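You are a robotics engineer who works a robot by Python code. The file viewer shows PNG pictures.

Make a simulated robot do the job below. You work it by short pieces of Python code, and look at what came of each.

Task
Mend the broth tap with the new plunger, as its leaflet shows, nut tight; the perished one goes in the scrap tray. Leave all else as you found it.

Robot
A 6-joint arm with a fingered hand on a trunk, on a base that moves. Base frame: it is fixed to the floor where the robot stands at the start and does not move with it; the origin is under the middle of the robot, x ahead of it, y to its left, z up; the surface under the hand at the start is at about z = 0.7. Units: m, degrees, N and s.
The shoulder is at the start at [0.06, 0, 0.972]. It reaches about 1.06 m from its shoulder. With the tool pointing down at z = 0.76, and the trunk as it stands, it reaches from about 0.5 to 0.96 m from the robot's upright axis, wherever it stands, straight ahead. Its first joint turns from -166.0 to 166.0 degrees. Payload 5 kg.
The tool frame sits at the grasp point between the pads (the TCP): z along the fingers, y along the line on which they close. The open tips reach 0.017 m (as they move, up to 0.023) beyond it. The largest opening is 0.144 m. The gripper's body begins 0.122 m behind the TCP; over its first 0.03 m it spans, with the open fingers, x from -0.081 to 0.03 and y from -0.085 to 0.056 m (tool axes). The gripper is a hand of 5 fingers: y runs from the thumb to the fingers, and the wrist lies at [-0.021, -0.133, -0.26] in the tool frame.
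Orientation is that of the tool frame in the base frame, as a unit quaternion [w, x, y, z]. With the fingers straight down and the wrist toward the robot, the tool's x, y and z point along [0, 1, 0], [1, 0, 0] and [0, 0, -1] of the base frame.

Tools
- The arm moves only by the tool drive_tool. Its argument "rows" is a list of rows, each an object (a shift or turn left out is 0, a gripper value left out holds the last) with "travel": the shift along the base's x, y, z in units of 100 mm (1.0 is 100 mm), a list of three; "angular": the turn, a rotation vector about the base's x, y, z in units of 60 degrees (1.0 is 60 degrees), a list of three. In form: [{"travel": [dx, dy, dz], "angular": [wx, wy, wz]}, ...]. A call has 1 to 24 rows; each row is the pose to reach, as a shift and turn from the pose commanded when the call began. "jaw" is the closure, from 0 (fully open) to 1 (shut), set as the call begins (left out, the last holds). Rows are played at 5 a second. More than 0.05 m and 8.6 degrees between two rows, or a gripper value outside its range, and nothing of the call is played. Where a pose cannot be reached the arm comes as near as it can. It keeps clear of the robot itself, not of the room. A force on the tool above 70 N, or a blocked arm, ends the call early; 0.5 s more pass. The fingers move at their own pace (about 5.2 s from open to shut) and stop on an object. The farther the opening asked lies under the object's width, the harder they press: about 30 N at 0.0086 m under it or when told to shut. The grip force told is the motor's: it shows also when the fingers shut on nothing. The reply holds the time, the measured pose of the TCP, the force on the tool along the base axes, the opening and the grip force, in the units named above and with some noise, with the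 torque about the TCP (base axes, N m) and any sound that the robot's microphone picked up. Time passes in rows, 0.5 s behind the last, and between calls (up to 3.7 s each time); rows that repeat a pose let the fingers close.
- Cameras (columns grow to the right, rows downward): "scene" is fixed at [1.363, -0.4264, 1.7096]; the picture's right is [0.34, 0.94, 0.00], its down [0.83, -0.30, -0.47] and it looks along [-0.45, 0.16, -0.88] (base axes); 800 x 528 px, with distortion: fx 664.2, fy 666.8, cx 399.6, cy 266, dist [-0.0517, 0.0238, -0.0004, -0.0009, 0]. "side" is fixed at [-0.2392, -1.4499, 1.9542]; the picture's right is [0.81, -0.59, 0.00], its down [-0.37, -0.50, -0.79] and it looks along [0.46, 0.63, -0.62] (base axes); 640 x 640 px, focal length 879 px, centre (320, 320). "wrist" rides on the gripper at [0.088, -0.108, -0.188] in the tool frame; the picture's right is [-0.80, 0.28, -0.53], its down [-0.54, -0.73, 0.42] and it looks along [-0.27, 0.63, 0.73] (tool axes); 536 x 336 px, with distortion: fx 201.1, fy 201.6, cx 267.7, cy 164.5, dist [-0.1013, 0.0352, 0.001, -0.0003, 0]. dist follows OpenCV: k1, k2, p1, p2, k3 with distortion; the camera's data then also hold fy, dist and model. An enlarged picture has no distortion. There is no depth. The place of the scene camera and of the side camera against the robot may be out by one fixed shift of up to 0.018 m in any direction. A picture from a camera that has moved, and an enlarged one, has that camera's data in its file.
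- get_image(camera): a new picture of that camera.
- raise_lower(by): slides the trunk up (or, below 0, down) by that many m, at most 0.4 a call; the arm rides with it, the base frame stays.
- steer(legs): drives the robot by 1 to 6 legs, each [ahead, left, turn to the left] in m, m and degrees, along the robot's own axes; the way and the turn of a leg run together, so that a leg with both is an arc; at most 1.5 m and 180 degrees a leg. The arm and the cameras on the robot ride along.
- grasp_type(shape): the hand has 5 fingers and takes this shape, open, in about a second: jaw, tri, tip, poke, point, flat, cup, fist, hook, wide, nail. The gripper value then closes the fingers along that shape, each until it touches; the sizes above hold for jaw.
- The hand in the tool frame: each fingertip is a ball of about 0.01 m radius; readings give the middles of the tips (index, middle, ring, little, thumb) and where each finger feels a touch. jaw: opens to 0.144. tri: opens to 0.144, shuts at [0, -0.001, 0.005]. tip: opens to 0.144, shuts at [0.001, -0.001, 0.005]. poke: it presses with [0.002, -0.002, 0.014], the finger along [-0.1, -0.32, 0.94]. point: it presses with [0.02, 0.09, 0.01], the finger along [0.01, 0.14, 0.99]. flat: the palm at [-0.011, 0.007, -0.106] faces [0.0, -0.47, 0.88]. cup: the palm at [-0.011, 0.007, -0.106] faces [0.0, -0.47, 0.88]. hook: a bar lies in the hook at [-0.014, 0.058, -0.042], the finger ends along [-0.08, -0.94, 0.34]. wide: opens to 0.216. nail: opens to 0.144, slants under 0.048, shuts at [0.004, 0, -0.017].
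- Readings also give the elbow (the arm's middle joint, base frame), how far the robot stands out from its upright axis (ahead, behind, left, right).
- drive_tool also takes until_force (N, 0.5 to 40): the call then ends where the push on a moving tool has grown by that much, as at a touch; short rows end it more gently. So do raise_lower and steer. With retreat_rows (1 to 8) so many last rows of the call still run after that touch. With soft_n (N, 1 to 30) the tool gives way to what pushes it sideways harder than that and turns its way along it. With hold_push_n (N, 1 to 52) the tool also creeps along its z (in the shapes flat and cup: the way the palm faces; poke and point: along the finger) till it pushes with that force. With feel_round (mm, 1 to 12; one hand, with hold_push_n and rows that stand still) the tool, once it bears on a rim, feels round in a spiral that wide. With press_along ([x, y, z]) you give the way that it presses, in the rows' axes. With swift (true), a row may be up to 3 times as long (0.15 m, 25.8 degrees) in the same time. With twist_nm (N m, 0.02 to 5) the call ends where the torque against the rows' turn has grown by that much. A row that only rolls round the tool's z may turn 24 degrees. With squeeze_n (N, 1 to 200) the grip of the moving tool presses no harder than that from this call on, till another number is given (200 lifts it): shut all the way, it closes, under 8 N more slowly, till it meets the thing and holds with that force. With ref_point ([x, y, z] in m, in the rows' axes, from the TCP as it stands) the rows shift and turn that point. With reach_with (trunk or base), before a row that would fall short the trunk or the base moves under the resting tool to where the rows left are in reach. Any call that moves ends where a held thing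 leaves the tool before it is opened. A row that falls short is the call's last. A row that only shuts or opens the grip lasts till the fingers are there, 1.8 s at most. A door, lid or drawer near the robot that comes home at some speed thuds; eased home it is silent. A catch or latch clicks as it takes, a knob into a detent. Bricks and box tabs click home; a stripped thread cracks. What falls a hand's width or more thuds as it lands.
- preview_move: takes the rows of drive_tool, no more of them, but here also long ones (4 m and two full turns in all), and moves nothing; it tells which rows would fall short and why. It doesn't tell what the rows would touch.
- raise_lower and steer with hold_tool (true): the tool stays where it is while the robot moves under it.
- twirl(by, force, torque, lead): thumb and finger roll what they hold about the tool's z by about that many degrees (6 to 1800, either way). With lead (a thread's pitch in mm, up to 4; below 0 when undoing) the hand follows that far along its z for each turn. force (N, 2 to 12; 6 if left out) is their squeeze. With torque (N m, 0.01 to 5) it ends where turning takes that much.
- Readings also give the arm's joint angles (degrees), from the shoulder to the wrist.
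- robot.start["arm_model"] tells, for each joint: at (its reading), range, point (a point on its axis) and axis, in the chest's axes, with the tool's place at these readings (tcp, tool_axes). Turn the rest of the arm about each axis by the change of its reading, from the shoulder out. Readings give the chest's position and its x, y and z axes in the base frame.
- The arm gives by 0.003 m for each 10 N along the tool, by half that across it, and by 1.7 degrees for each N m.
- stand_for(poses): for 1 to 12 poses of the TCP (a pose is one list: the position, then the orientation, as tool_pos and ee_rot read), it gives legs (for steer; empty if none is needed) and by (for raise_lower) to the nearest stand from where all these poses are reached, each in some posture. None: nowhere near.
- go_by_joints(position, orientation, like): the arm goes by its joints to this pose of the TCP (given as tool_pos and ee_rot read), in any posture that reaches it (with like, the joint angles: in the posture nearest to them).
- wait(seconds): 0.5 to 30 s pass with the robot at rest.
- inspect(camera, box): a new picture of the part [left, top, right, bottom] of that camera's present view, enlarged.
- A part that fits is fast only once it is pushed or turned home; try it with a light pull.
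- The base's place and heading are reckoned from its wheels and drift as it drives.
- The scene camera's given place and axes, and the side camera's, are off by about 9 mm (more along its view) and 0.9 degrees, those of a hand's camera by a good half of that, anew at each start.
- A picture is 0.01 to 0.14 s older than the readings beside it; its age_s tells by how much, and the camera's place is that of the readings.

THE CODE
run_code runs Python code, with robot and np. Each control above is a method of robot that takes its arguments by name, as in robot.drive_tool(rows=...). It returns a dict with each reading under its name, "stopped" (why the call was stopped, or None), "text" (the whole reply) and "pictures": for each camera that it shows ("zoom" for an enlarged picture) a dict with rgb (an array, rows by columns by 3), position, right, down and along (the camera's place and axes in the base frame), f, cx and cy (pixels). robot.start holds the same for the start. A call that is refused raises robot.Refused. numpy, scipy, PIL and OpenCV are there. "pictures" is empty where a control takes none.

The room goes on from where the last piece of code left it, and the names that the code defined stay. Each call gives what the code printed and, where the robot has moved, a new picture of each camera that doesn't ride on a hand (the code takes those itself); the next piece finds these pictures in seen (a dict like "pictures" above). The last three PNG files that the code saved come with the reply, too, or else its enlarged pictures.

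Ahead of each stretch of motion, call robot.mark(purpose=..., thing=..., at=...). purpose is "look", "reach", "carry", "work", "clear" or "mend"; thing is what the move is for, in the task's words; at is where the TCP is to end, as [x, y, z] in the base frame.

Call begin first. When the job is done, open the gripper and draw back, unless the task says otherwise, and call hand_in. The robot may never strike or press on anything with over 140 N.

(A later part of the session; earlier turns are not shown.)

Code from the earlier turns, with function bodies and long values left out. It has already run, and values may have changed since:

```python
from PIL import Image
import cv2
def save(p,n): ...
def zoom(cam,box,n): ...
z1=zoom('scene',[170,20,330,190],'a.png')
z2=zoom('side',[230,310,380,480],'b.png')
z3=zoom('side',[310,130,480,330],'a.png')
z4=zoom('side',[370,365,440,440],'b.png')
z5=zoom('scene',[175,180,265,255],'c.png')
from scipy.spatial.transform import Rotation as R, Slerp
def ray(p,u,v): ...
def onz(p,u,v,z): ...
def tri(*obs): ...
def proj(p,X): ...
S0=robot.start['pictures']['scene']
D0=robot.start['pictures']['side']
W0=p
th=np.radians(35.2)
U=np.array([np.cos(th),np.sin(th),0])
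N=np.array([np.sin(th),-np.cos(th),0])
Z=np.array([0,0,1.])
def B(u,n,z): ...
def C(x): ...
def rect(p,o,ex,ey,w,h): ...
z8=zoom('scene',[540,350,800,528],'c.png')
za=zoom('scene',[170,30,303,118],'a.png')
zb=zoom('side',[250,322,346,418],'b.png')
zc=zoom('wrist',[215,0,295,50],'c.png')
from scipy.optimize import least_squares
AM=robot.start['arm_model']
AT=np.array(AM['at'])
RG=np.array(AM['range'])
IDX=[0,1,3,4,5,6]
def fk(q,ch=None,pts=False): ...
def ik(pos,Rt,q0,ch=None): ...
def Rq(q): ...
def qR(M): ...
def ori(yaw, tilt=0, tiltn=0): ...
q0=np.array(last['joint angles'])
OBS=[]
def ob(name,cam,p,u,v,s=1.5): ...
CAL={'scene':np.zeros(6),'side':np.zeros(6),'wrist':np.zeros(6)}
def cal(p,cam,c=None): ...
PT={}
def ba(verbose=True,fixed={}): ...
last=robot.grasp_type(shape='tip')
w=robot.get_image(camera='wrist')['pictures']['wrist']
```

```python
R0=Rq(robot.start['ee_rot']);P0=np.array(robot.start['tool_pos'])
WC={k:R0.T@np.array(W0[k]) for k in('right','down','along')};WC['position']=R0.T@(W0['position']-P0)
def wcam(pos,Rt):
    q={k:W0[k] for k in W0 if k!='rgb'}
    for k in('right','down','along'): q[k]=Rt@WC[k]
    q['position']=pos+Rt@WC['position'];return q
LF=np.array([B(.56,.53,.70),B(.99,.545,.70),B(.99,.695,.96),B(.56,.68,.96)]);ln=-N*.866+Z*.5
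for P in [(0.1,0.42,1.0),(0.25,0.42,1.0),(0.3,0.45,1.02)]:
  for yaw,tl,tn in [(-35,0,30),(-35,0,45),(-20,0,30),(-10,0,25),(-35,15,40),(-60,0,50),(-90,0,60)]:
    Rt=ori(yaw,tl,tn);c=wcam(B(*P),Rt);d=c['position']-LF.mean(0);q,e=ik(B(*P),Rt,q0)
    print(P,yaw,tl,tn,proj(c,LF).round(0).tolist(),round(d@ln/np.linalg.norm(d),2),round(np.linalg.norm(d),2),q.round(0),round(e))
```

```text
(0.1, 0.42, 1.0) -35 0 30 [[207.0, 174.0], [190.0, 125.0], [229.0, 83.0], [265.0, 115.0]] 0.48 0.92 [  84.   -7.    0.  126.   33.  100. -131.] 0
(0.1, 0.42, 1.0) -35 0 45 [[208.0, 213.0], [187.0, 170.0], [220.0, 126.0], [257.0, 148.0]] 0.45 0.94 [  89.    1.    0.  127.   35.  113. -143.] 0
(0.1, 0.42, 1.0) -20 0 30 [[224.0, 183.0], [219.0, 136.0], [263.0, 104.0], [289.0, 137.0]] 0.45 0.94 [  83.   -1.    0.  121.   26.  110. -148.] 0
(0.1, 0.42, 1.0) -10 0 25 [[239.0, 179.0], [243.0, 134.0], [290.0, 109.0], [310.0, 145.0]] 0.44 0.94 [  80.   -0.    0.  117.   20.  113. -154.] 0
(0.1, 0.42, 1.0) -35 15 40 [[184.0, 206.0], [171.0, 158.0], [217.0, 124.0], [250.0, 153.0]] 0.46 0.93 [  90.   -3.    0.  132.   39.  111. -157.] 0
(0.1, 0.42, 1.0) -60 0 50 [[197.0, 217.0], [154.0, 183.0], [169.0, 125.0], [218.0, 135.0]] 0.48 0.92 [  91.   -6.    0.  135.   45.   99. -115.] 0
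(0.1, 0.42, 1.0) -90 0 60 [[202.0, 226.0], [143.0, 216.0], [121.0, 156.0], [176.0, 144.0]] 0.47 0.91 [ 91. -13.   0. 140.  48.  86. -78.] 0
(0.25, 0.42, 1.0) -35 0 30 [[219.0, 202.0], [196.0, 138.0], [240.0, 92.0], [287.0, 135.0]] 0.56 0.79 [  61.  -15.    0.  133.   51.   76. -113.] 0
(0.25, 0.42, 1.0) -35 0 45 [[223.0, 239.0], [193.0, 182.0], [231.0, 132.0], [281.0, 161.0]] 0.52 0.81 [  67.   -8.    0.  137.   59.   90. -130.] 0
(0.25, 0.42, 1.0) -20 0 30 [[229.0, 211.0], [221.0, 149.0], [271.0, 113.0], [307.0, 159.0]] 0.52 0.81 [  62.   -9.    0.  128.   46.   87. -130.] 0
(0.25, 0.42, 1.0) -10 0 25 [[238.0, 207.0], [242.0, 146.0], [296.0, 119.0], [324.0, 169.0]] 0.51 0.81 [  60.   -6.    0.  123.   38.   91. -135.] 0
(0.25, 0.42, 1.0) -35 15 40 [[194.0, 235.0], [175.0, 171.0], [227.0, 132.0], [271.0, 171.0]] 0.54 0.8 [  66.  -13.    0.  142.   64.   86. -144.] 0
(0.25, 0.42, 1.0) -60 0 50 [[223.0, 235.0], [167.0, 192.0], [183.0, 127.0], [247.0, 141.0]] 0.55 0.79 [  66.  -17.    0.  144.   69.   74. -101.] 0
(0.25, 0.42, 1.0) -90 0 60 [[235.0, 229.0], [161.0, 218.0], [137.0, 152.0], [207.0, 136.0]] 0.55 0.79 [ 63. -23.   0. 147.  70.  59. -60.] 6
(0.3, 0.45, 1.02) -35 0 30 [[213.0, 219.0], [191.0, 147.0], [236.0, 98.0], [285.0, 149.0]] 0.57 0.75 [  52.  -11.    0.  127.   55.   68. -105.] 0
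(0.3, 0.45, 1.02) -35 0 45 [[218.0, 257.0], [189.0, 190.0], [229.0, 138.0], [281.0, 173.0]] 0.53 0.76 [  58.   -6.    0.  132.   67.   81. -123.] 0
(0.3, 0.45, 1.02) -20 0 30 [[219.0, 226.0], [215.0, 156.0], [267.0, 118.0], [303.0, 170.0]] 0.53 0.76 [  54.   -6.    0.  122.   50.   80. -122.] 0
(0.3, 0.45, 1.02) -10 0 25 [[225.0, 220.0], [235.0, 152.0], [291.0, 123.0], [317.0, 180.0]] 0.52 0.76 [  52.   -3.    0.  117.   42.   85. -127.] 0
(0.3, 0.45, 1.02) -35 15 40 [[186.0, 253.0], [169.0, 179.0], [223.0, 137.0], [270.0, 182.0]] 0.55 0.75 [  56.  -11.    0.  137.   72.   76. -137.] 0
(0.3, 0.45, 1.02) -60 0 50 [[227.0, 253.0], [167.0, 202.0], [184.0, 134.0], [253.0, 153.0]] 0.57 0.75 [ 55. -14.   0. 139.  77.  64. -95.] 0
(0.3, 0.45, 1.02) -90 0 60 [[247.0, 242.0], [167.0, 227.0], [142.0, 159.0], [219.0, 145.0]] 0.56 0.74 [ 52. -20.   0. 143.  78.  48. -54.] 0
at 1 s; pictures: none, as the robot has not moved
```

```python
CMD=[np.array([0.1453,-0.5509,0.8446]),Rq([0,.70711,.70711,0])]
def pose(r=None):
    r=last if r is None else r
    return np.array(r['tool_pos']),Rq(r['ee_rot'])
def brief(r):
    p_,M=pose(r);ft=np.array(r['fingertips'])
    print('t',r['t'],'unz',C(p_),'cmd',C(CMD[0]),'F',C(r['contact_force']).round(1),'T',C(r['torque']).round(2),'w',r['width'],'g',r['grip_force'],'stop',r['stopped'])
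    print('  idx',ft[0],'thb',ft[4],'->',C(p_+M@ft[0]),C(p_+M@ft[4]),'q',r['joint angles'],'rot err',np.degrees(C(R.from_matrix(M@CMD[1].T).as_rotvec())).round(1))
    ex=[l for l in r['text'].split('\n') if l.split(':')[0] not in robot.start]
    if ex: print('  ',ex)
def rows_for(wps,step=0.035,astep=7.5,smooth=True,hold=0):
    Ps=[CMD[0]]+[np.array(w[0],float) for w in wps];Ms=[CMD[1]]
    for w in wps: Ms.append(Ms[-1] if w[1] is None else w[1])
    st=[w[2] if len(w)>2 else step for w in wps]
    L=[max(np.linalg.norm(Ps[i+1]-Ps[i])/st[i],np.degrees(R.from_matrix(Ms[i+1]@Ms[i].T).magnitude())/astep,1e-3) for i in range(len(wps))]
    T=np.r_[0,np.cumsum(L)];n=int(np.ceil(T[-1]-1e-6));sl=Slerp(T,R.from_matrix(Ms));rows=[]
    for t in np.linspace(0,T[-1],n+1)[1:]:
        p_=np.array([np.interp(t,T,np.array(Ps)[:,k]) for k in range(3)])
        rows.append({'travel':((p_-CMD[0])*10).tolist(),'angular':(np.degrees((sl(min(t,T[-1]))*R.from_matrix(CMD[1]).inv()).as_rotvec())/60).tolist()})
    return rows+[rows[-1]]*hold,Ps[-1],Ms[-1]
def go(wps,step=0.035,astep=7.5,hold=0,quiet=False,**kw):
    global last
    rows,pe,Me=rows_for(wps,step,astep,hold=hold)
    assert len(rows)<=24,len(rows)
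    last=robot.drive_tool(rows=rows,**kw)
    if last['stopped'] or any(k in kw for k in('hold_push_n','soft_n')) or np.linalg.norm(pose()[0]-pe)>0.008: CMD[:]=pose()
    else: CMD[:]=[pe,Me]
    if not quiet: brief(last)
    return last
def zat(cam,X,size,n=None):
    # enlarged picture about base point X; size = box width in native px
    p={'scene':S0,'side':D0}.get(cam) or wcam(*pose())
    u,v=proj(cal(p,cam),X)[0];Wd,H={'scene':(800,528),'side':(640,640),'wrist':(536,336)}[cam]
    w=size;h=size*H/Wd;l=min(max(u-w/2,0),Wd-w);t=min(max(v-h/2,0),H-h)
    q=robot.inspect(camera=cam,box=[int(l),int(t),int(l+w),int(t+h)])['pictures']['zoom']
    if n: save(q,n)
    return q
def big(p,n,k=2): Image.fromarray(cv2.resize(np.asarray(p['rgb']).astype(np.uint8),None,fx=k,fy=k,interpolation=cv2.INTER_CUBIC)).save(n)
P=B(0.12,0.46,0.97)
robot.mark(purpose='look',thing='leaflet',at=P.tolist())
go([(P,ori(-45,0,14))],jaw=0.75)
W1=robot.get_image(camera='wrist')['pictures']['wrist'];big(W1,'a.png')
zl=zat('wrist',LF.mean(0),190);big(zl,'b.png')
zd=zat('wrist',B(.169,.6,.86),90);big(zd,'c.png')
```

```text
t 3.6 unz [0.122  0.4585 0.9701] cmd [0.12 0.46 0.97] F [0.2 2.3 0.3] T [0.   0.01 0.02] w 0.0345 g 0.1 stop None
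  idx [0.0003 0.0273 0.0058] thb [-0.0004 -0.0289  0.0045] -> [0.1423 0.4776 0.9691] [0.1031 0.4383 0.9608] q [70.4, -11.7, 0.0, 125.4, 33.9, 70.6, -102.1] rot err [ 0.1 -0.2 -0.2]
   ["joints allow a turn about the tool's z of: [40.0, -60.0]"]
at 4 s; pictures: scene, side, a.png, b.png, c.png
```

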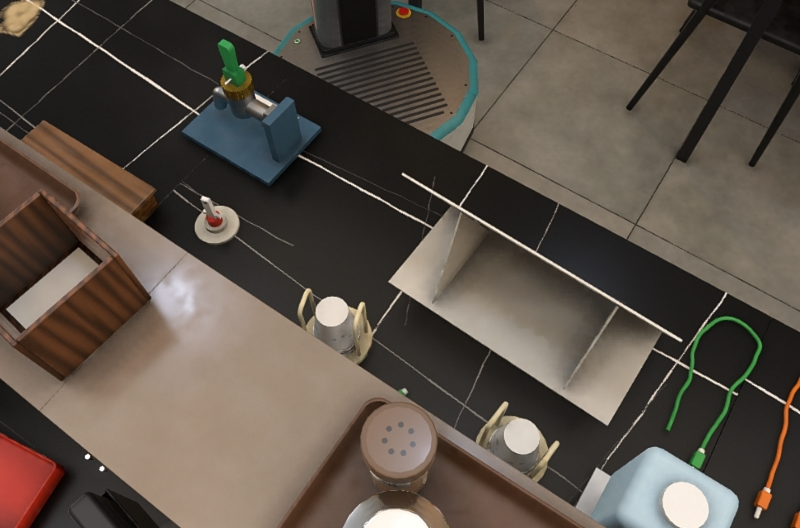

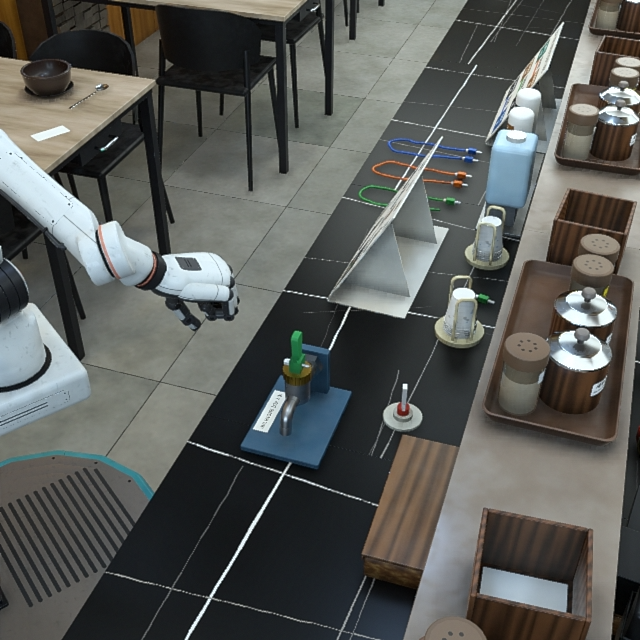

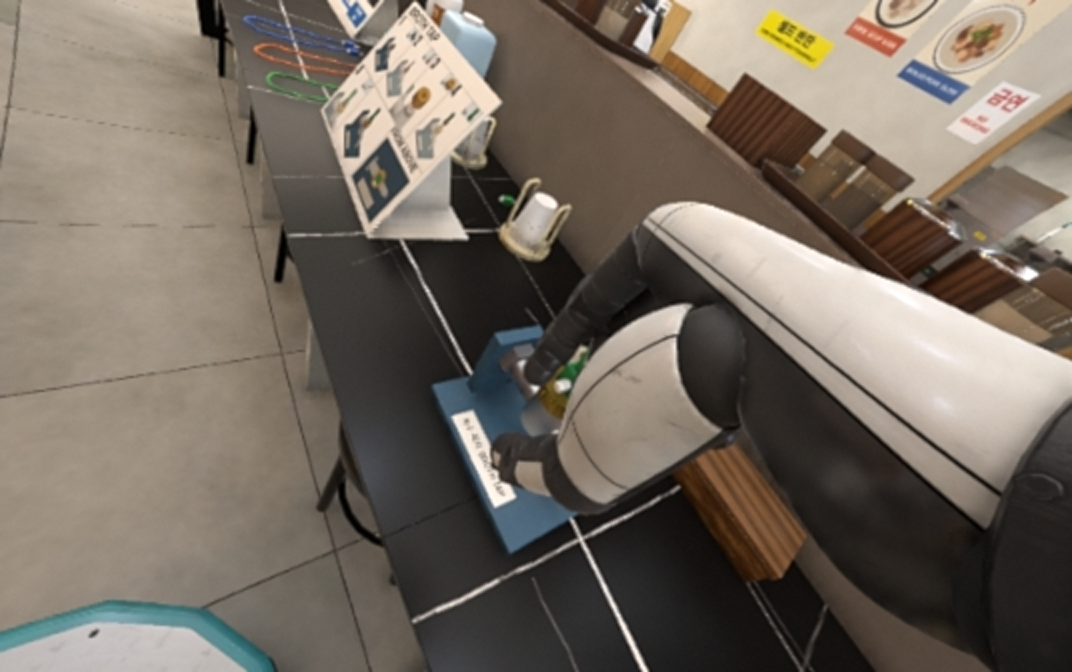

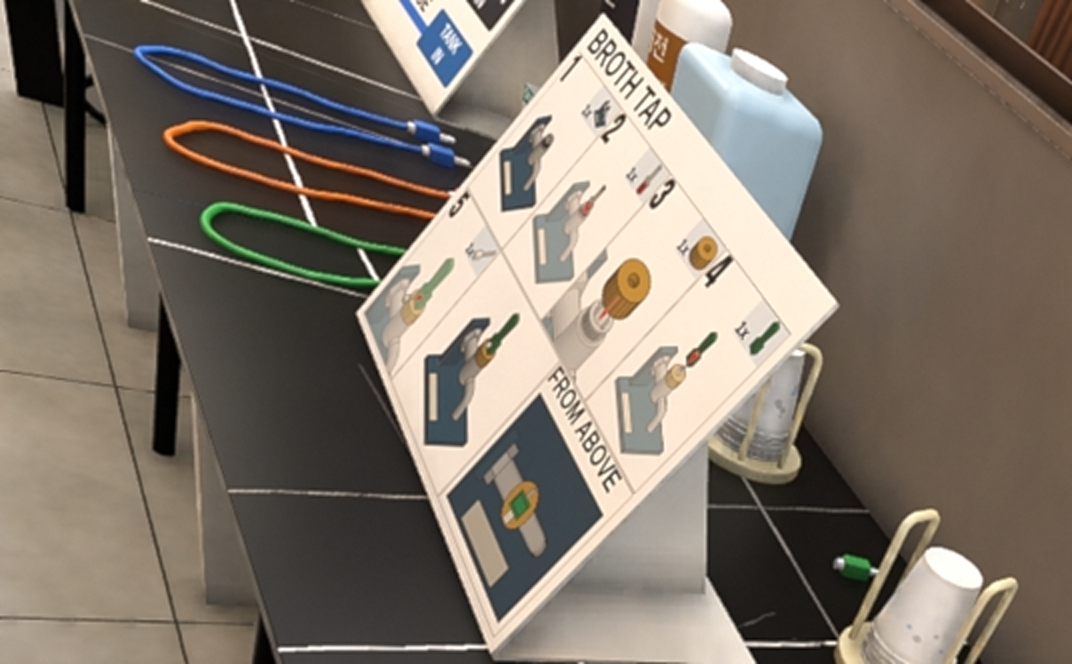

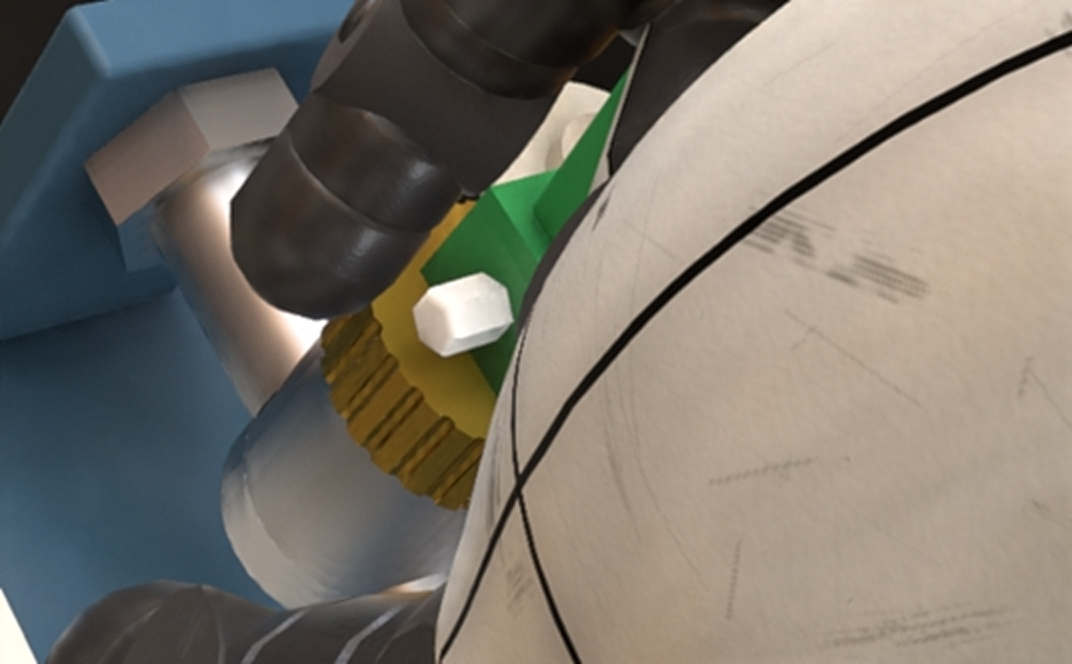

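```python
def tiles(cam,x0,y0,x1,y1,w=88,h=55):
    out=[]
    for y in range(y0,y1,int(h*.8)):
        for x in range(x0,x1,int(w*.8)):
            out.append(robot.inspect(camera=cam,box=[x,y,x+w,y+h])['pictures']['zoom'])
    return out
T_=tiles('wrist',155,0,250,120)
cs=[(604,13),(839,305),(494,654),(357,315)]
Hh=cv2.getPerspectiveTransform(np.float32([[0,0],[1400,0],[1400,1000],[0,1000]]),np.float32(cs)/2)
gx,gy=np.meshgrid(np.arange(1400),np.arange(1000));uv=cv2.perspectiveTransform(np.stack([gx,gy],-1).astype(np.float32),Hh)
D=(uv[...,:1]-zl['cx'])/zl['f']*zl['right']+(uv[...,1:]-zl['cy'])/zl['f']*zl['down']+zl['along']
out=np.zeros((1000,1400,3),np.uint8)
for q in T_:
    a=D@q['along'];x=(D@q['right']/a*q['f']+q['cx']).astype(np.float32);y=(D@q['down']/a*q['f']+q['cy']).astype(np.float32)
    m=(x>1)&(y>1)&(x<q['rgb'].shape[1]-2)&(y<q['rgb'].shape[0]-2)
    out[m]=cv2.remap(np.asarray(q['rgb']).astype(np.uint8),x,y,cv2.INTER_CUBIC)[m]
Image.fromarray(out).save('a.png')
```

```text
at 4 s; pictures: a.png
```

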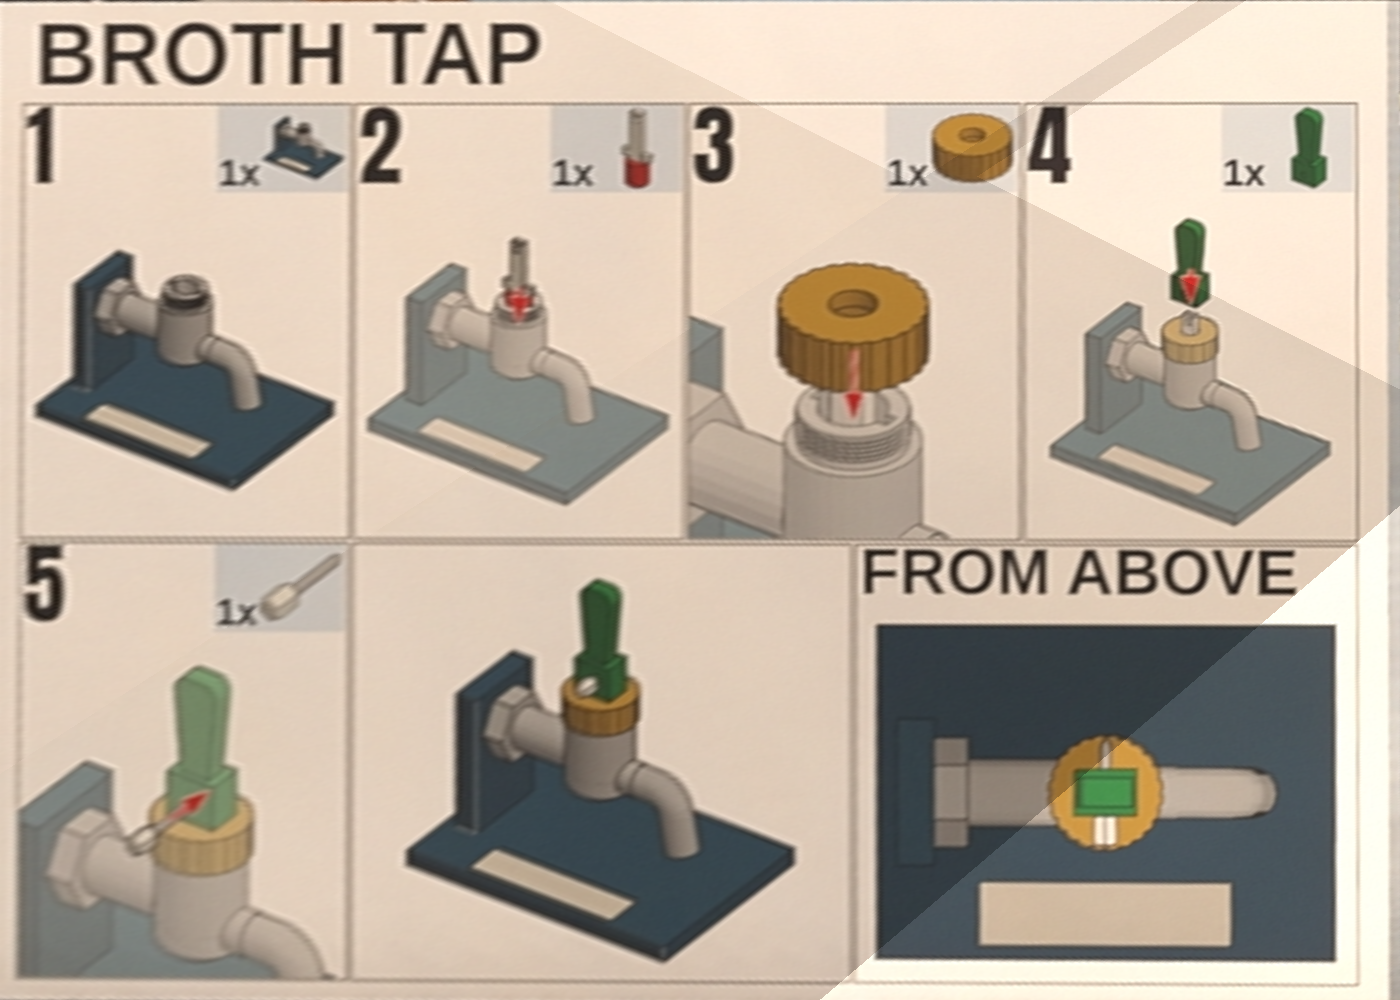

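```python
def ob2(name,p,u,v,s=1.5): ob(name,'wrist',p,(u+.5)/2-.5,(v+.5)/2-.5,s)
ob2('b+-t',zd,492,188);ob2('b+-b',zd,421,272);ob2('lf1',W1,468,239,0.7)
ob2('lt1',zl,839,305,1);ob2('lt2',zl,604,13,1);ob2('lb1',zl,494,657,1.5)
ob('lt1','scene',S0,402.5,174,0.8);ob('lt1','side',z3,317,284,2.5);ob('lt2','scene',S0,682,341,0.8);ob('lt2','side',z3,471,21,2);ob('lb1','side',z3,104,547,2)
ob2('pinend',zd,433,322,2);ob('pinend','side',zb,231,264,3);ob('pinend','wrist',zc,237,127,2)
ba()
def chk(wps,**kw):
    rows,_,_=rows_for(wps,**kw);q=np.array(last['joint angles']);print(len(rows),'rows')
    for r in rows:
        q,e=ik(CMD[0]+np.array(r['travel'])/10,R.from_rotvec(np.radians(np.array(r['angular'])*60)).as_matrix()@CMD[1],q);print(q.round(0),round(e,1))
    print(robot.preview_move(rows=rows)['text'])
wp=[(B(0.162,0.535,0.96),ori(-140,0)),(B(0.169,0.572,0.89),ori(-180,5))]
chk(wp)
```

```text
scene [ 4.   7.2 -6.8] [-0.24  0.37  1.09]
side [5.2 2.5 9.6] [ 0.45  0.26 -0.22]
wrist [ 1.   3.3 -2. ] [-0.11 -0.04  0.35]
b++t [0.1873 0.6211 0.8711] [('sc', 0.3), ('si', 0.3)]
b+-b [0.1868 0.5988 0.8449] [('sc', 0.2), ('wr', 0.4)]
b+-t [0.1869 0.5993 0.8715] [('sc', 0.2), ('wr', 0.5), ('wr', 0.3)]
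b-+b [0.1572 0.6211 0.8446] [('si', 0.2), ('wr', 0.3)]
b-+t [0.1575 0.6211 0.8713] [('sc', 0.6), ('si', 0.2), ('wr', 1.2)]
b--b [0.1568 0.5994 0.8444] [('si', 0.0), ('wr', 0.0)]
b--t [0.1579 0.5989 0.8699] [('si', 0.8), ('wr', 1.6)]
lb1 [0.5803 0.5393 0.7023] [('wr', 0.1), ('si', 0.1)]
lf1 [0.5742 0.7285 0.7015] [('si', 0.5), ('sc', 0.8), ('wr', 0.3), ('wr', 0.3)]
lf2 [0.9938 0.7454 0.7026] [('si', 0.2), ('sc', 0.1)]
lt1 [0.5748 0.688  0.9629] [('wr', 0.2), ('sc', 0.5), ('si', 0.7)]
lt2 [0.9943 0.7038 0.9642] [('wr', 0.3), ('sc', 0.2), ('si', 0.4)]
np [0.2551 0.8053 0.785 ] [('sc', 0.3), ('si', 0.4)]
pinend [0.172  0.5854 0.8551] [('wr', 0.7), ('si', 0.8), ('wr', 0.5)]
pintip [0.172  0.6355 0.8557] [('sc', 0.3), ('si', 0.2)]
pl++ [0.282  0.6887 0.7124] [('sc', 0.3), ('si', 0.3)]
pl+- [0.2824 0.5318 0.7112] [('sc', 0.3), ('si', 0.3)]
pl-+ [0.0649 0.689  0.7103] [('sc', 0.1), ('si', 0.1)]
19 rows
[ 68. -14.   0. 127.  35.  63. -93.] 0.0
[ 66. -16.   0. 129.  35.  55. -81.] 0.0
[ 62. -18.   0. 130.  32.  48. -68.] 0.0
[ 58. -19.   0. 130.  26.  41. -51.] 0.0
[ 54. -20.   0. 131.  15.  36. -31.] 0.0
[ 50. -20.   0. 130.  -0.  34.  -9.] 0.0
[ 45. -19.   0. 129. -16.  35.  13.] 0.0
[ 41. -17.   0. 127. -31.  39.  31.] 0.0
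[ 38. -14.   0. 125. -41.  45.  44.] 0.0
[ 35. -11.   0. 122. -49.  52.  54.] 0.0
[ 32.  -8.   0. 119. -54.  60.  60.] 0.0
[ 30.  -4.   0. 115. -58.  68.  65.] 0.0
[ 29.  -0.   0. 110. -61.  75.  69.] 0.0
[ 28.   4.   0. 107. -63.  80.  74.] 0.0
[ 27.   7.   0. 105. -64.  84.  80.] 0.0
[ 27.  11.   0. 103. -65.  87.  85.] 0.0
[ 27.  14.   0. 100. -65.  91.  90.] 0.0
[ 27.  18.   0.  97. -65.  95.  95.] 0.0
[ 28.  22.   0.  93. -65.  98.  99.] 0.0
every row is in reach
fingertips at the last pose, as now bent (base frame): [[0.446, -0.385, 0.885], [0.461, -0.351, 0.956], [0.452, -0.329, 0.966], [0.443, -0.313, 0.974], [0.491, -0.352, 0.887]]
at 4 s; pictures: scene, side
```

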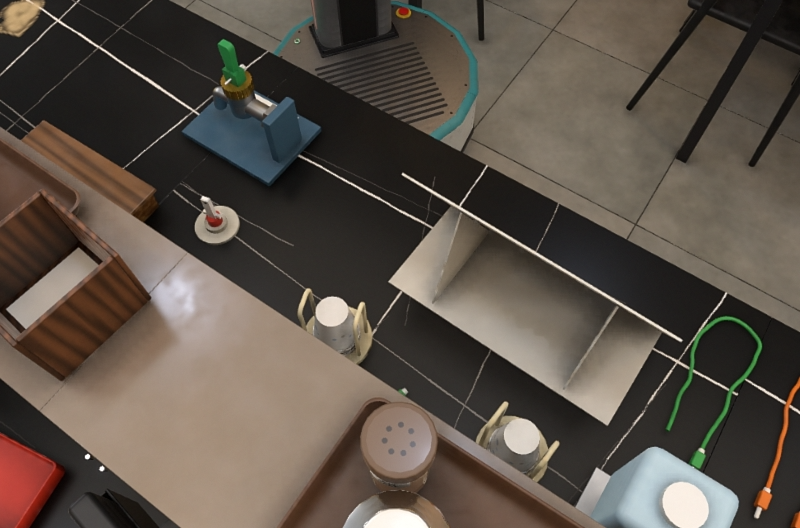

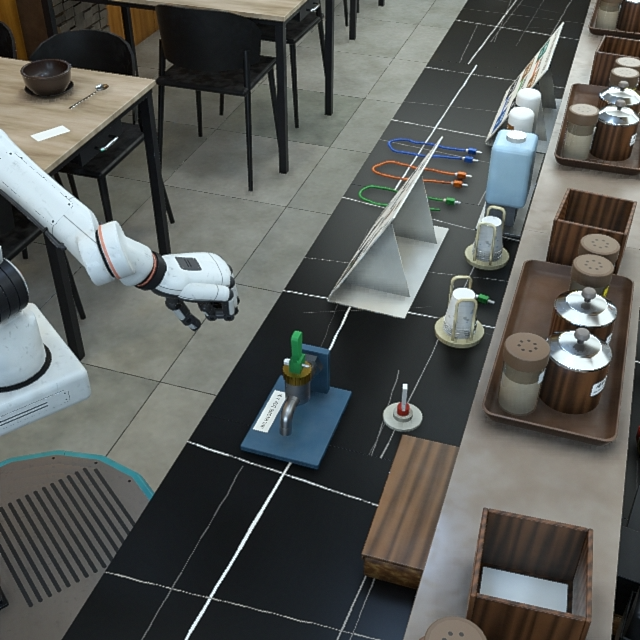

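```python
robot.mark(purpose='reach',thing='pin of the broth tap',at=B(0.172,0.587,0.863).tolist())
go([(B(0.162,0.535,0.96),ori(-140,0)),(B(0.172,0.577,0.89),ori(-180,5))],jaw=0.8)
def look(X,ws=100,ss=133,ds=106):
    a=zat('scene',X,ss,'a.png');b=zat('side',X,ds,'b.png');c=zat('wrist',X,ws);big(c,'c.png');return a,b,c
W2=robot.get_image(camera='wrist')['pictures']['wrist']
a2,b2,c2=look(B(.172,.6,.875),150)
Image.fromarray(np.vstack([cv2.resize(np.asarray(x['rgb']).astype(np.uint8),None,fx=2,fy=2,interpolation=cv2.INTER_CUBIC) for x in (c2,W2)])).save('c.png')
```

```text
t 8.6 unz [0.1723 0.5756 0.8911] cmd [0.172 0.577 0.89 ] F [-1.   0.3  1. ] T [ 0.03 -0.03 -0.01] w 0.0337 g 0.0 stop None
  idx [0.0084 0.0227 0.0052] thb [-0.0005 -0.0261  0.0042] -> [0.1497 0.5845 0.8867] [0.1984 0.5753 0.8868] q [27.5, 22.2, 0.0, 92.6, -65.2, 98.7, 98.7] rot err [ 0.3 -0.1  0.2]
   ["joints allow a turn about the tool's z of: [120.0, -90.0]"]
at 9 s; pictures: scene, side, a.png, b.png, c.png
```

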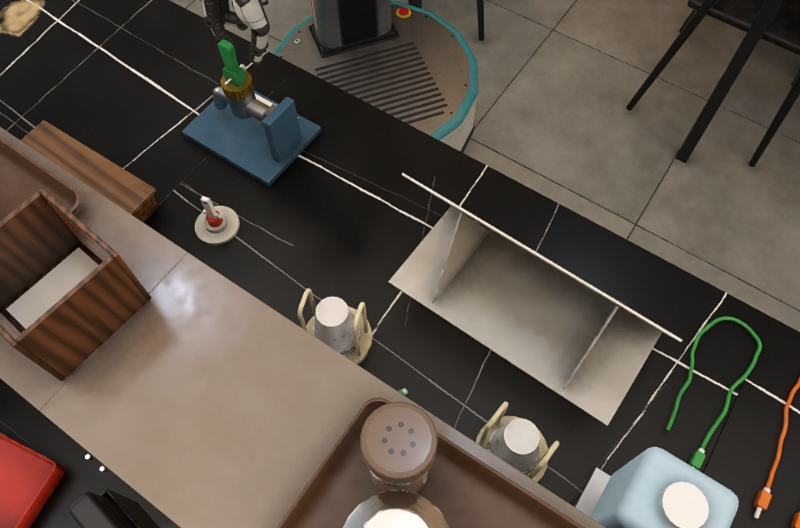

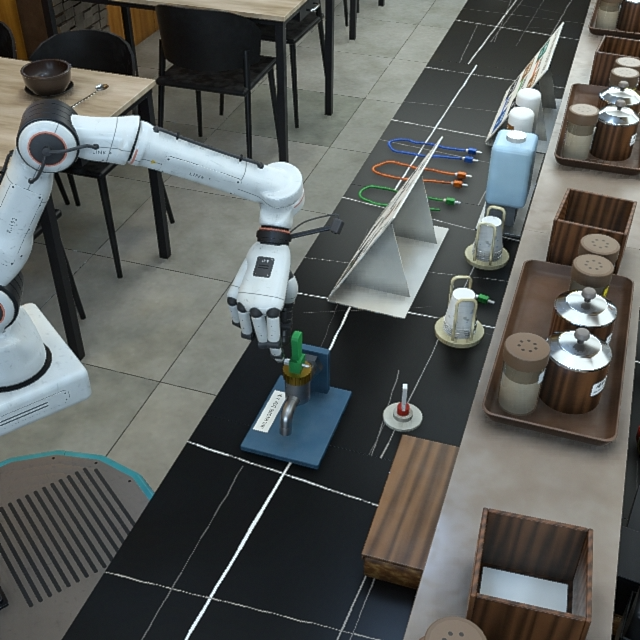

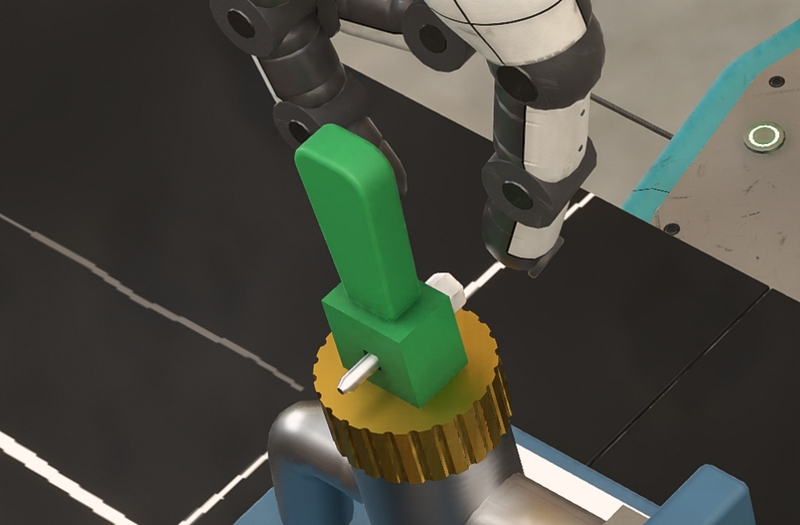

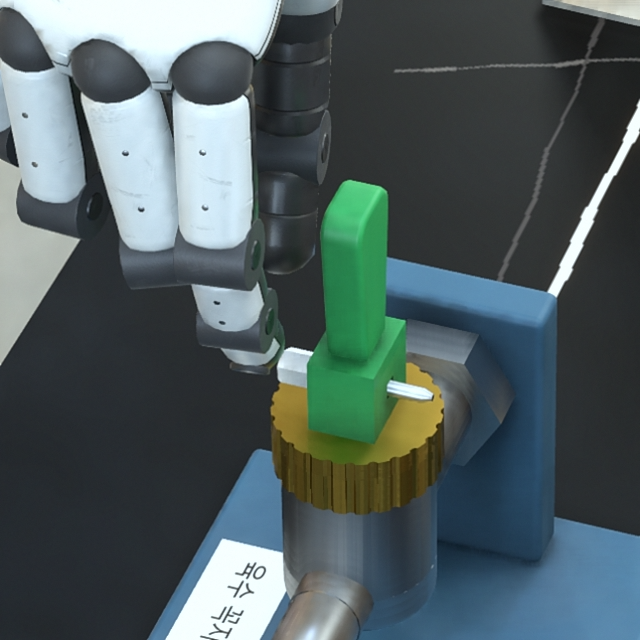

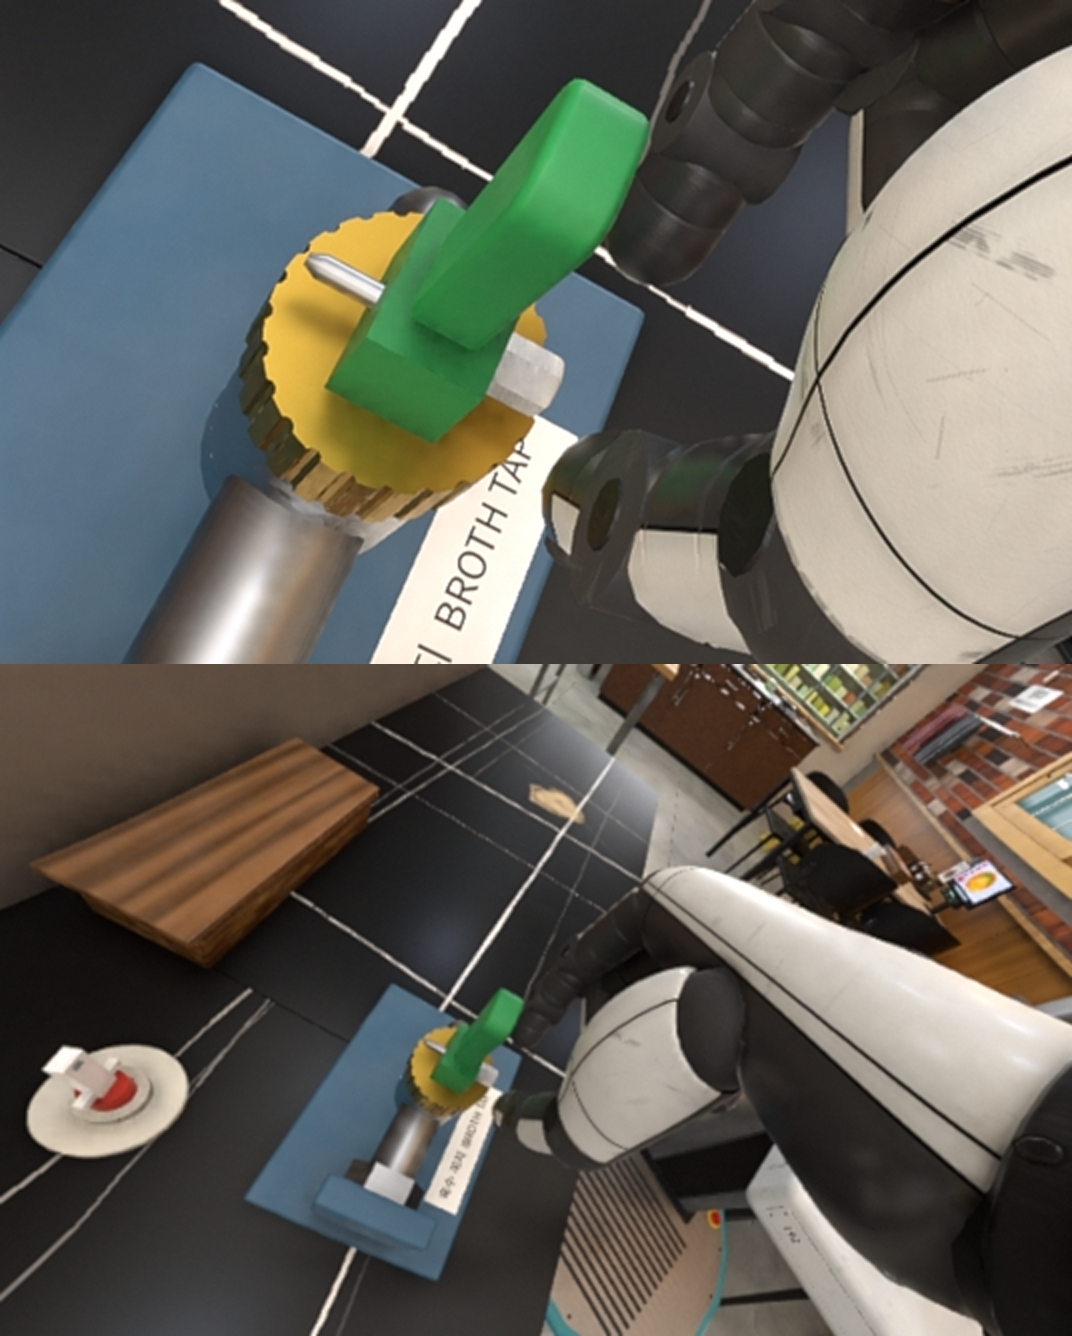

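```python
ob2('b++b',c2,326,386,2);ob2('b+-b',c2,434,442,2);ob2('b++t',c2,366,339,2);ob2('b+-t',c2,483,400,2);ob2('b-+t',c2,440,197,2);ob2('pintip',c2,308,262,2)
ob2('pl-+',c2,198,65,2.5);ob2('pl--',c2,642,314,2.5);ob2('pl++',W2,247,1197-672,1);ob2('pl+-',W2,437,1278-672,1);ob2('np',W2,65,1060-672,1)
ob('pl--','side',z2,79,516,3)
print(c2['rgb'].shape)
for o in OBS[-3:-1]+OBS[-4:-3]: print(o[0],o[3],o[4])
r=robot.get_image(camera='wrist');print(r['text'])
x=zoom('side',[430,0,560,130],'a.png')
x=zoom('wrist',[200,0,380,112],'b.png');big(x,'b.png')
x=zoom('wrist',[356,20,536,132],'c.png');big(x,'c.png')
```

```text
(332, 536, 3)
pl+- 218.25 302.75
np 32.25 193.75
pl++ 123.25 262.25
taken
at 9 s; pictures: a.png, b.png, c.png
```

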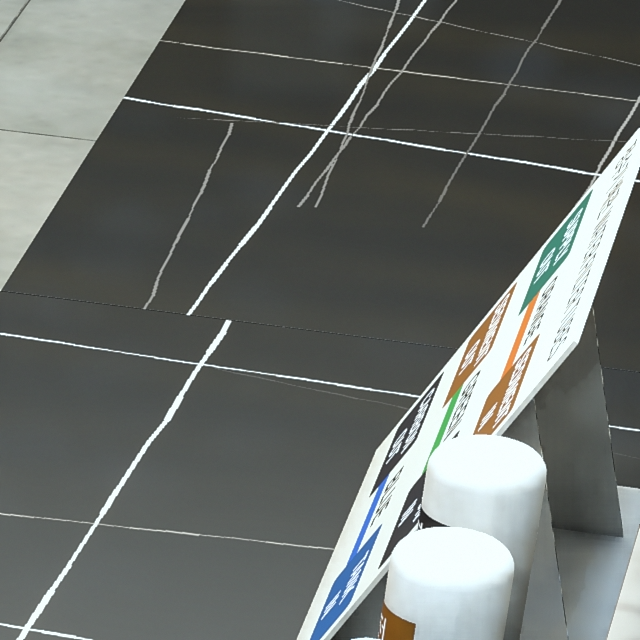

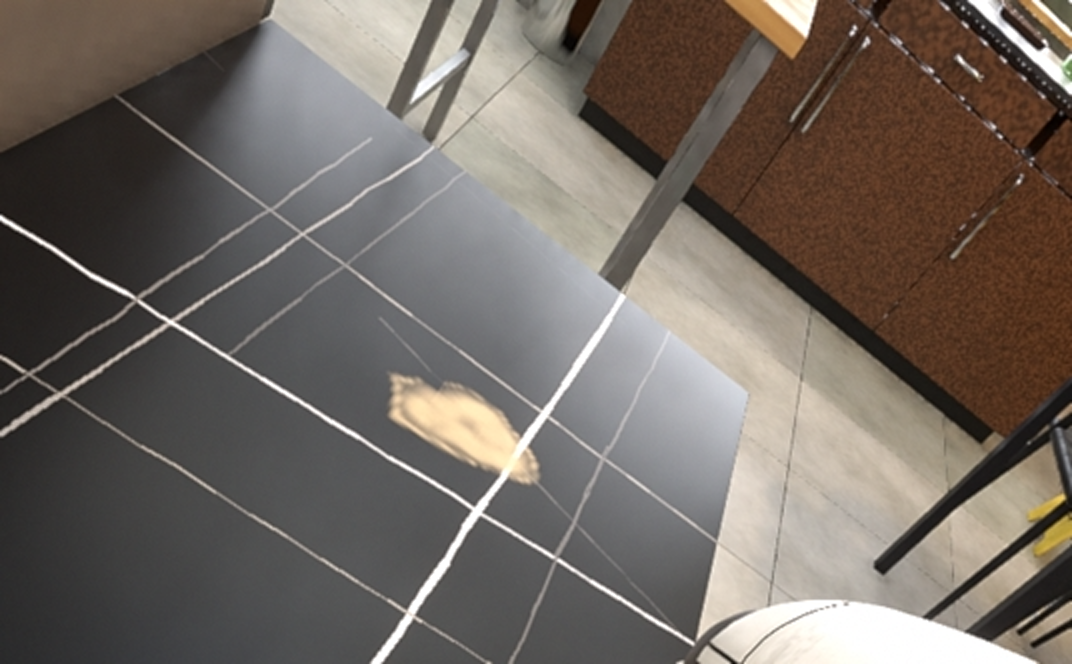

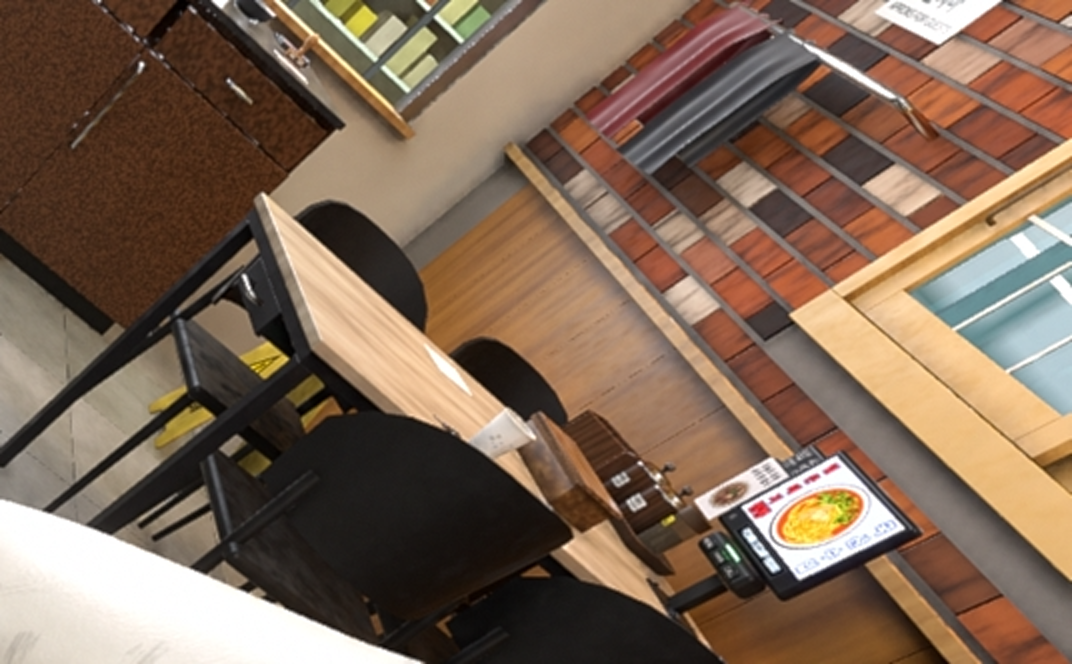

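```python
for i in (-4,-3,-2):
    o=list(OBS[i]);o[4]+=4;OBS[i]=tuple(o)
ba()
big(T_[0],'a.png');big(T_[1],'b.png')
x=zoom('side',[465,75,575,245],'c.png')
```

```text
scene [ 6.  10.8 -4.9] [-0.11  0.21  1.16]
side [7.3 0.8 7.2] [ 0.32  0.18 -0.07]
wrist [ 1.6  3.8 -2.1] [-0.3  -0.14  0.28]
b++b [0.186 0.621 0.843] [('sc', 0.2), ('wr', 0.5)]
b++t [0.186  0.6212 0.8694] [('sc', 0.3), ('si', 0.4), ('wr', 0.3)]
b+-b [0.1855 0.5989 0.8433] [('sc', 0.2), ('wr', 0.3), ('wr', 0.3)]
b+-t [0.1858 0.5994 0.8699] [('sc', 0.2), ('wr', 0.4), ('wr', 0.4), ('wr', 0.4)]
b-+b [0.1557 0.6211 0.8432] [('si', 0.2), ('wr', 0.3)]
b-+t [0.1561 0.6212 0.8698] [('sc', 0.5), ('si', 0.1), ('wr', 1.2), ('wr', 0.3)]
b--b [0.1552 0.5995 0.8431] [('si', 0.0), ('wr', 0.0)]
b--t [0.1565 0.599  0.8685] [('si', 0.8), ('wr', 1.6)]
lb1 [0.5796 0.5389 0.6991] [('wr', 0.1), ('si', 0.1)]
lf1 [0.5729 0.7286 0.6982] [('si', 0.5), ('sc', 0.7), ('wr', 0.4), ('wr', 0.4)]
lf2 [0.9928 0.7458 0.6982] [('si', 0.2), ('sc', 0.1)]
lt1 [0.5745 0.6883 0.9601] [('wr', 0.2), ('sc', 0.5), ('si', 0.8)]
lt2 [0.9943 0.7043 0.9602] [('wr', 0.2), ('sc', 0.2), ('si', 0.3)]
np [0.2535 0.8056 0.7828] [('sc', 0.3), ('si', 0.4), ('wr', 0.3)]
pinend [0.1706 0.5855 0.8537] [('wr', 0.8), ('si', 0.9), ('wr', 0.6)]
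pintip [0.1707 0.6355 0.854 ] [('sc', 0.4), ('si', 0.2), ('wr', 0.6)]
pl++ [0.2796 0.6888 0.7102] [('sc', 0.4), ('si', 0.2), ('wr', 0.5)]
pl+- [0.2802 0.5316 0.7093] [('sc', 0.5), ('si', 0.5), ('wr', 0.4)]
pl-+ [0.0621 0.6887 0.7091] [('sc', 0.6), ('si', 0.3), ('wr', 0.7)]
pl-- [0.0617 0.531  0.7089] [('wr', 0.5), ('si', 0.4)]
at 9 s; pictures: a.png, b.png, c.png
```

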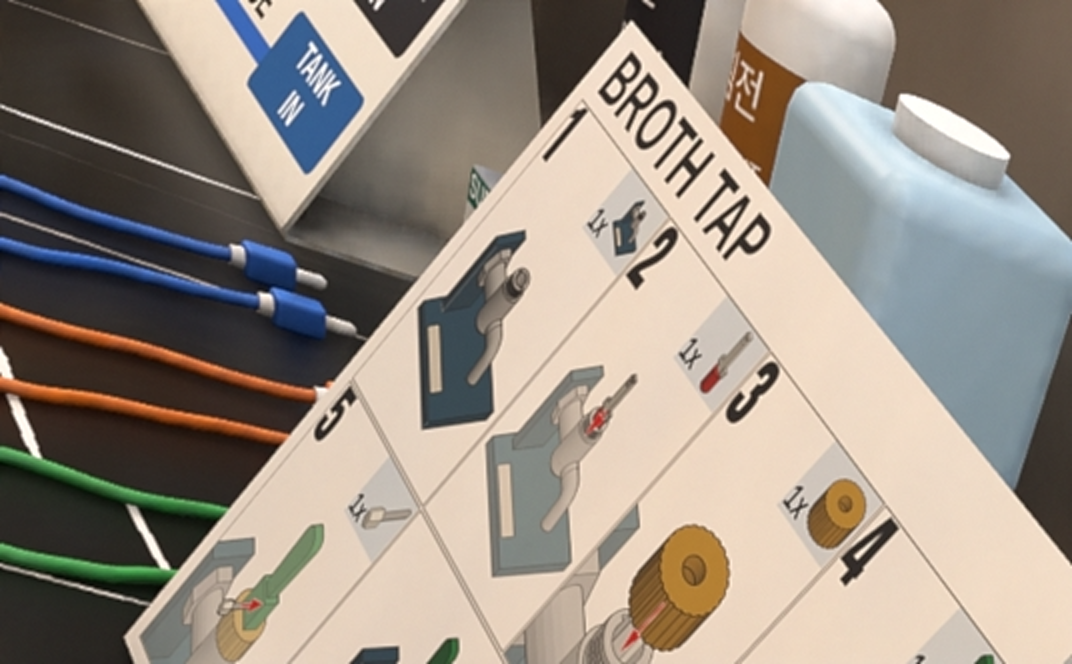

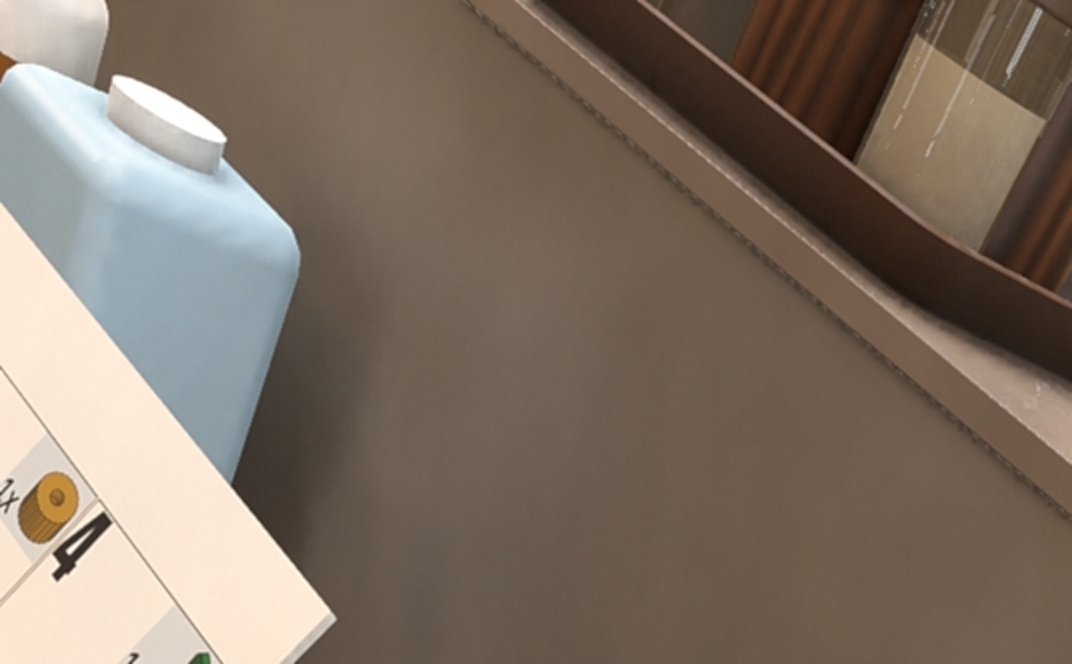

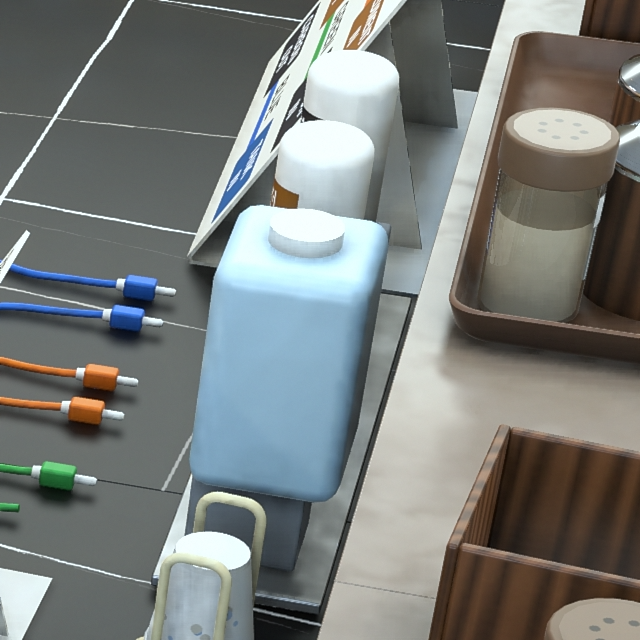

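```python
def tips(r=None):
    r=last if r is None else r
    p_,M=pose(r);return np.array(r['fingertips'])@M.T+p_
def over(p,cam,balls=(),lines=(),k=1,rad=0.01):
    im=np.asarray(p['rgb']).astype(np.uint8).copy()
    if k!=1: im=cv2.resize(im,None,fx=k,fy=k,interpolation=cv2.INTER_CUBIC)
    q=cal(p,cam);f=lambda X:((proj(q,X)+.5)*k-.5)
    for X in balls:
        c=f(X)[0];rr=q['f']*k*rad/((X-q['position'])@q['along'])
        cv2.circle(im,tuple((c*16).astype(int).tolist()),int(rr*16),(255,0,255),1,cv2.LINE_AA,4);cv2.circle(im,tuple((c*16).astype(int).tolist()),24,(255,0,255),-1,cv2.LINE_AA,4)
    for L in lines: cv2.polylines(im,[(f(np.array(L))*16).astype(np.int32)],False,(0,255,255),1,cv2.LINE_AA,4)
    return im
def show(abc,**kw):
    for p,cam,n,k in zip(abc,('scene','side','wrist'),('a.png','b.png','c.png'),(1,1,2)): Image.fromarray(over(p,cam,k=k,**kw)).save(n)
show((a2,b2,c2),balls=tips()[[0,4]])
print(last['text'])
```

```text
t: 8.6
tool_pos: [0.4726, -0.371, 0.8911]
ee_rot: [0.02, 0.888, -0.458, 0.036]
contact_force: [-0.7, -0.8, 1.0]
torque: [0.01, 0.04, -0.01]
width: 0.0337
grip_force: 0.0
shape: tip
fingertips: [[0.0084, 0.0227, 0.0052], [-0.0193, -0.0051, -0.0672], [-0.0361, -0.0099, -0.0781], [-0.0501, -0.0116, -0.0878], [-0.0005, -0.0261, 0.0042]]
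joint angles: [27.5, 22.2, 0.0, 92.6, -65.2, 98.7, 98.7]
elbow: [0.2104, -0.0766, 1.2846]
joints allow a turn about the tool's z of: [120.0, -90.0]
trunk travel left (down, up): [-0.381, 0.209]
robot x, y, heading: [-0.0003, 0.0007, 0.2]
stands out: [0.632, 0.319, 0.319, 0.425]
chest position: [0.0005, 0.0001, 0.9722]
chest axes: [[1.0, 0.0, -0.0009], [0.0, 1.0, 0.0004], [0.0009, -0.0004, 1.0]]
at 9 s; pictures: a.png, b.png, c.png
```

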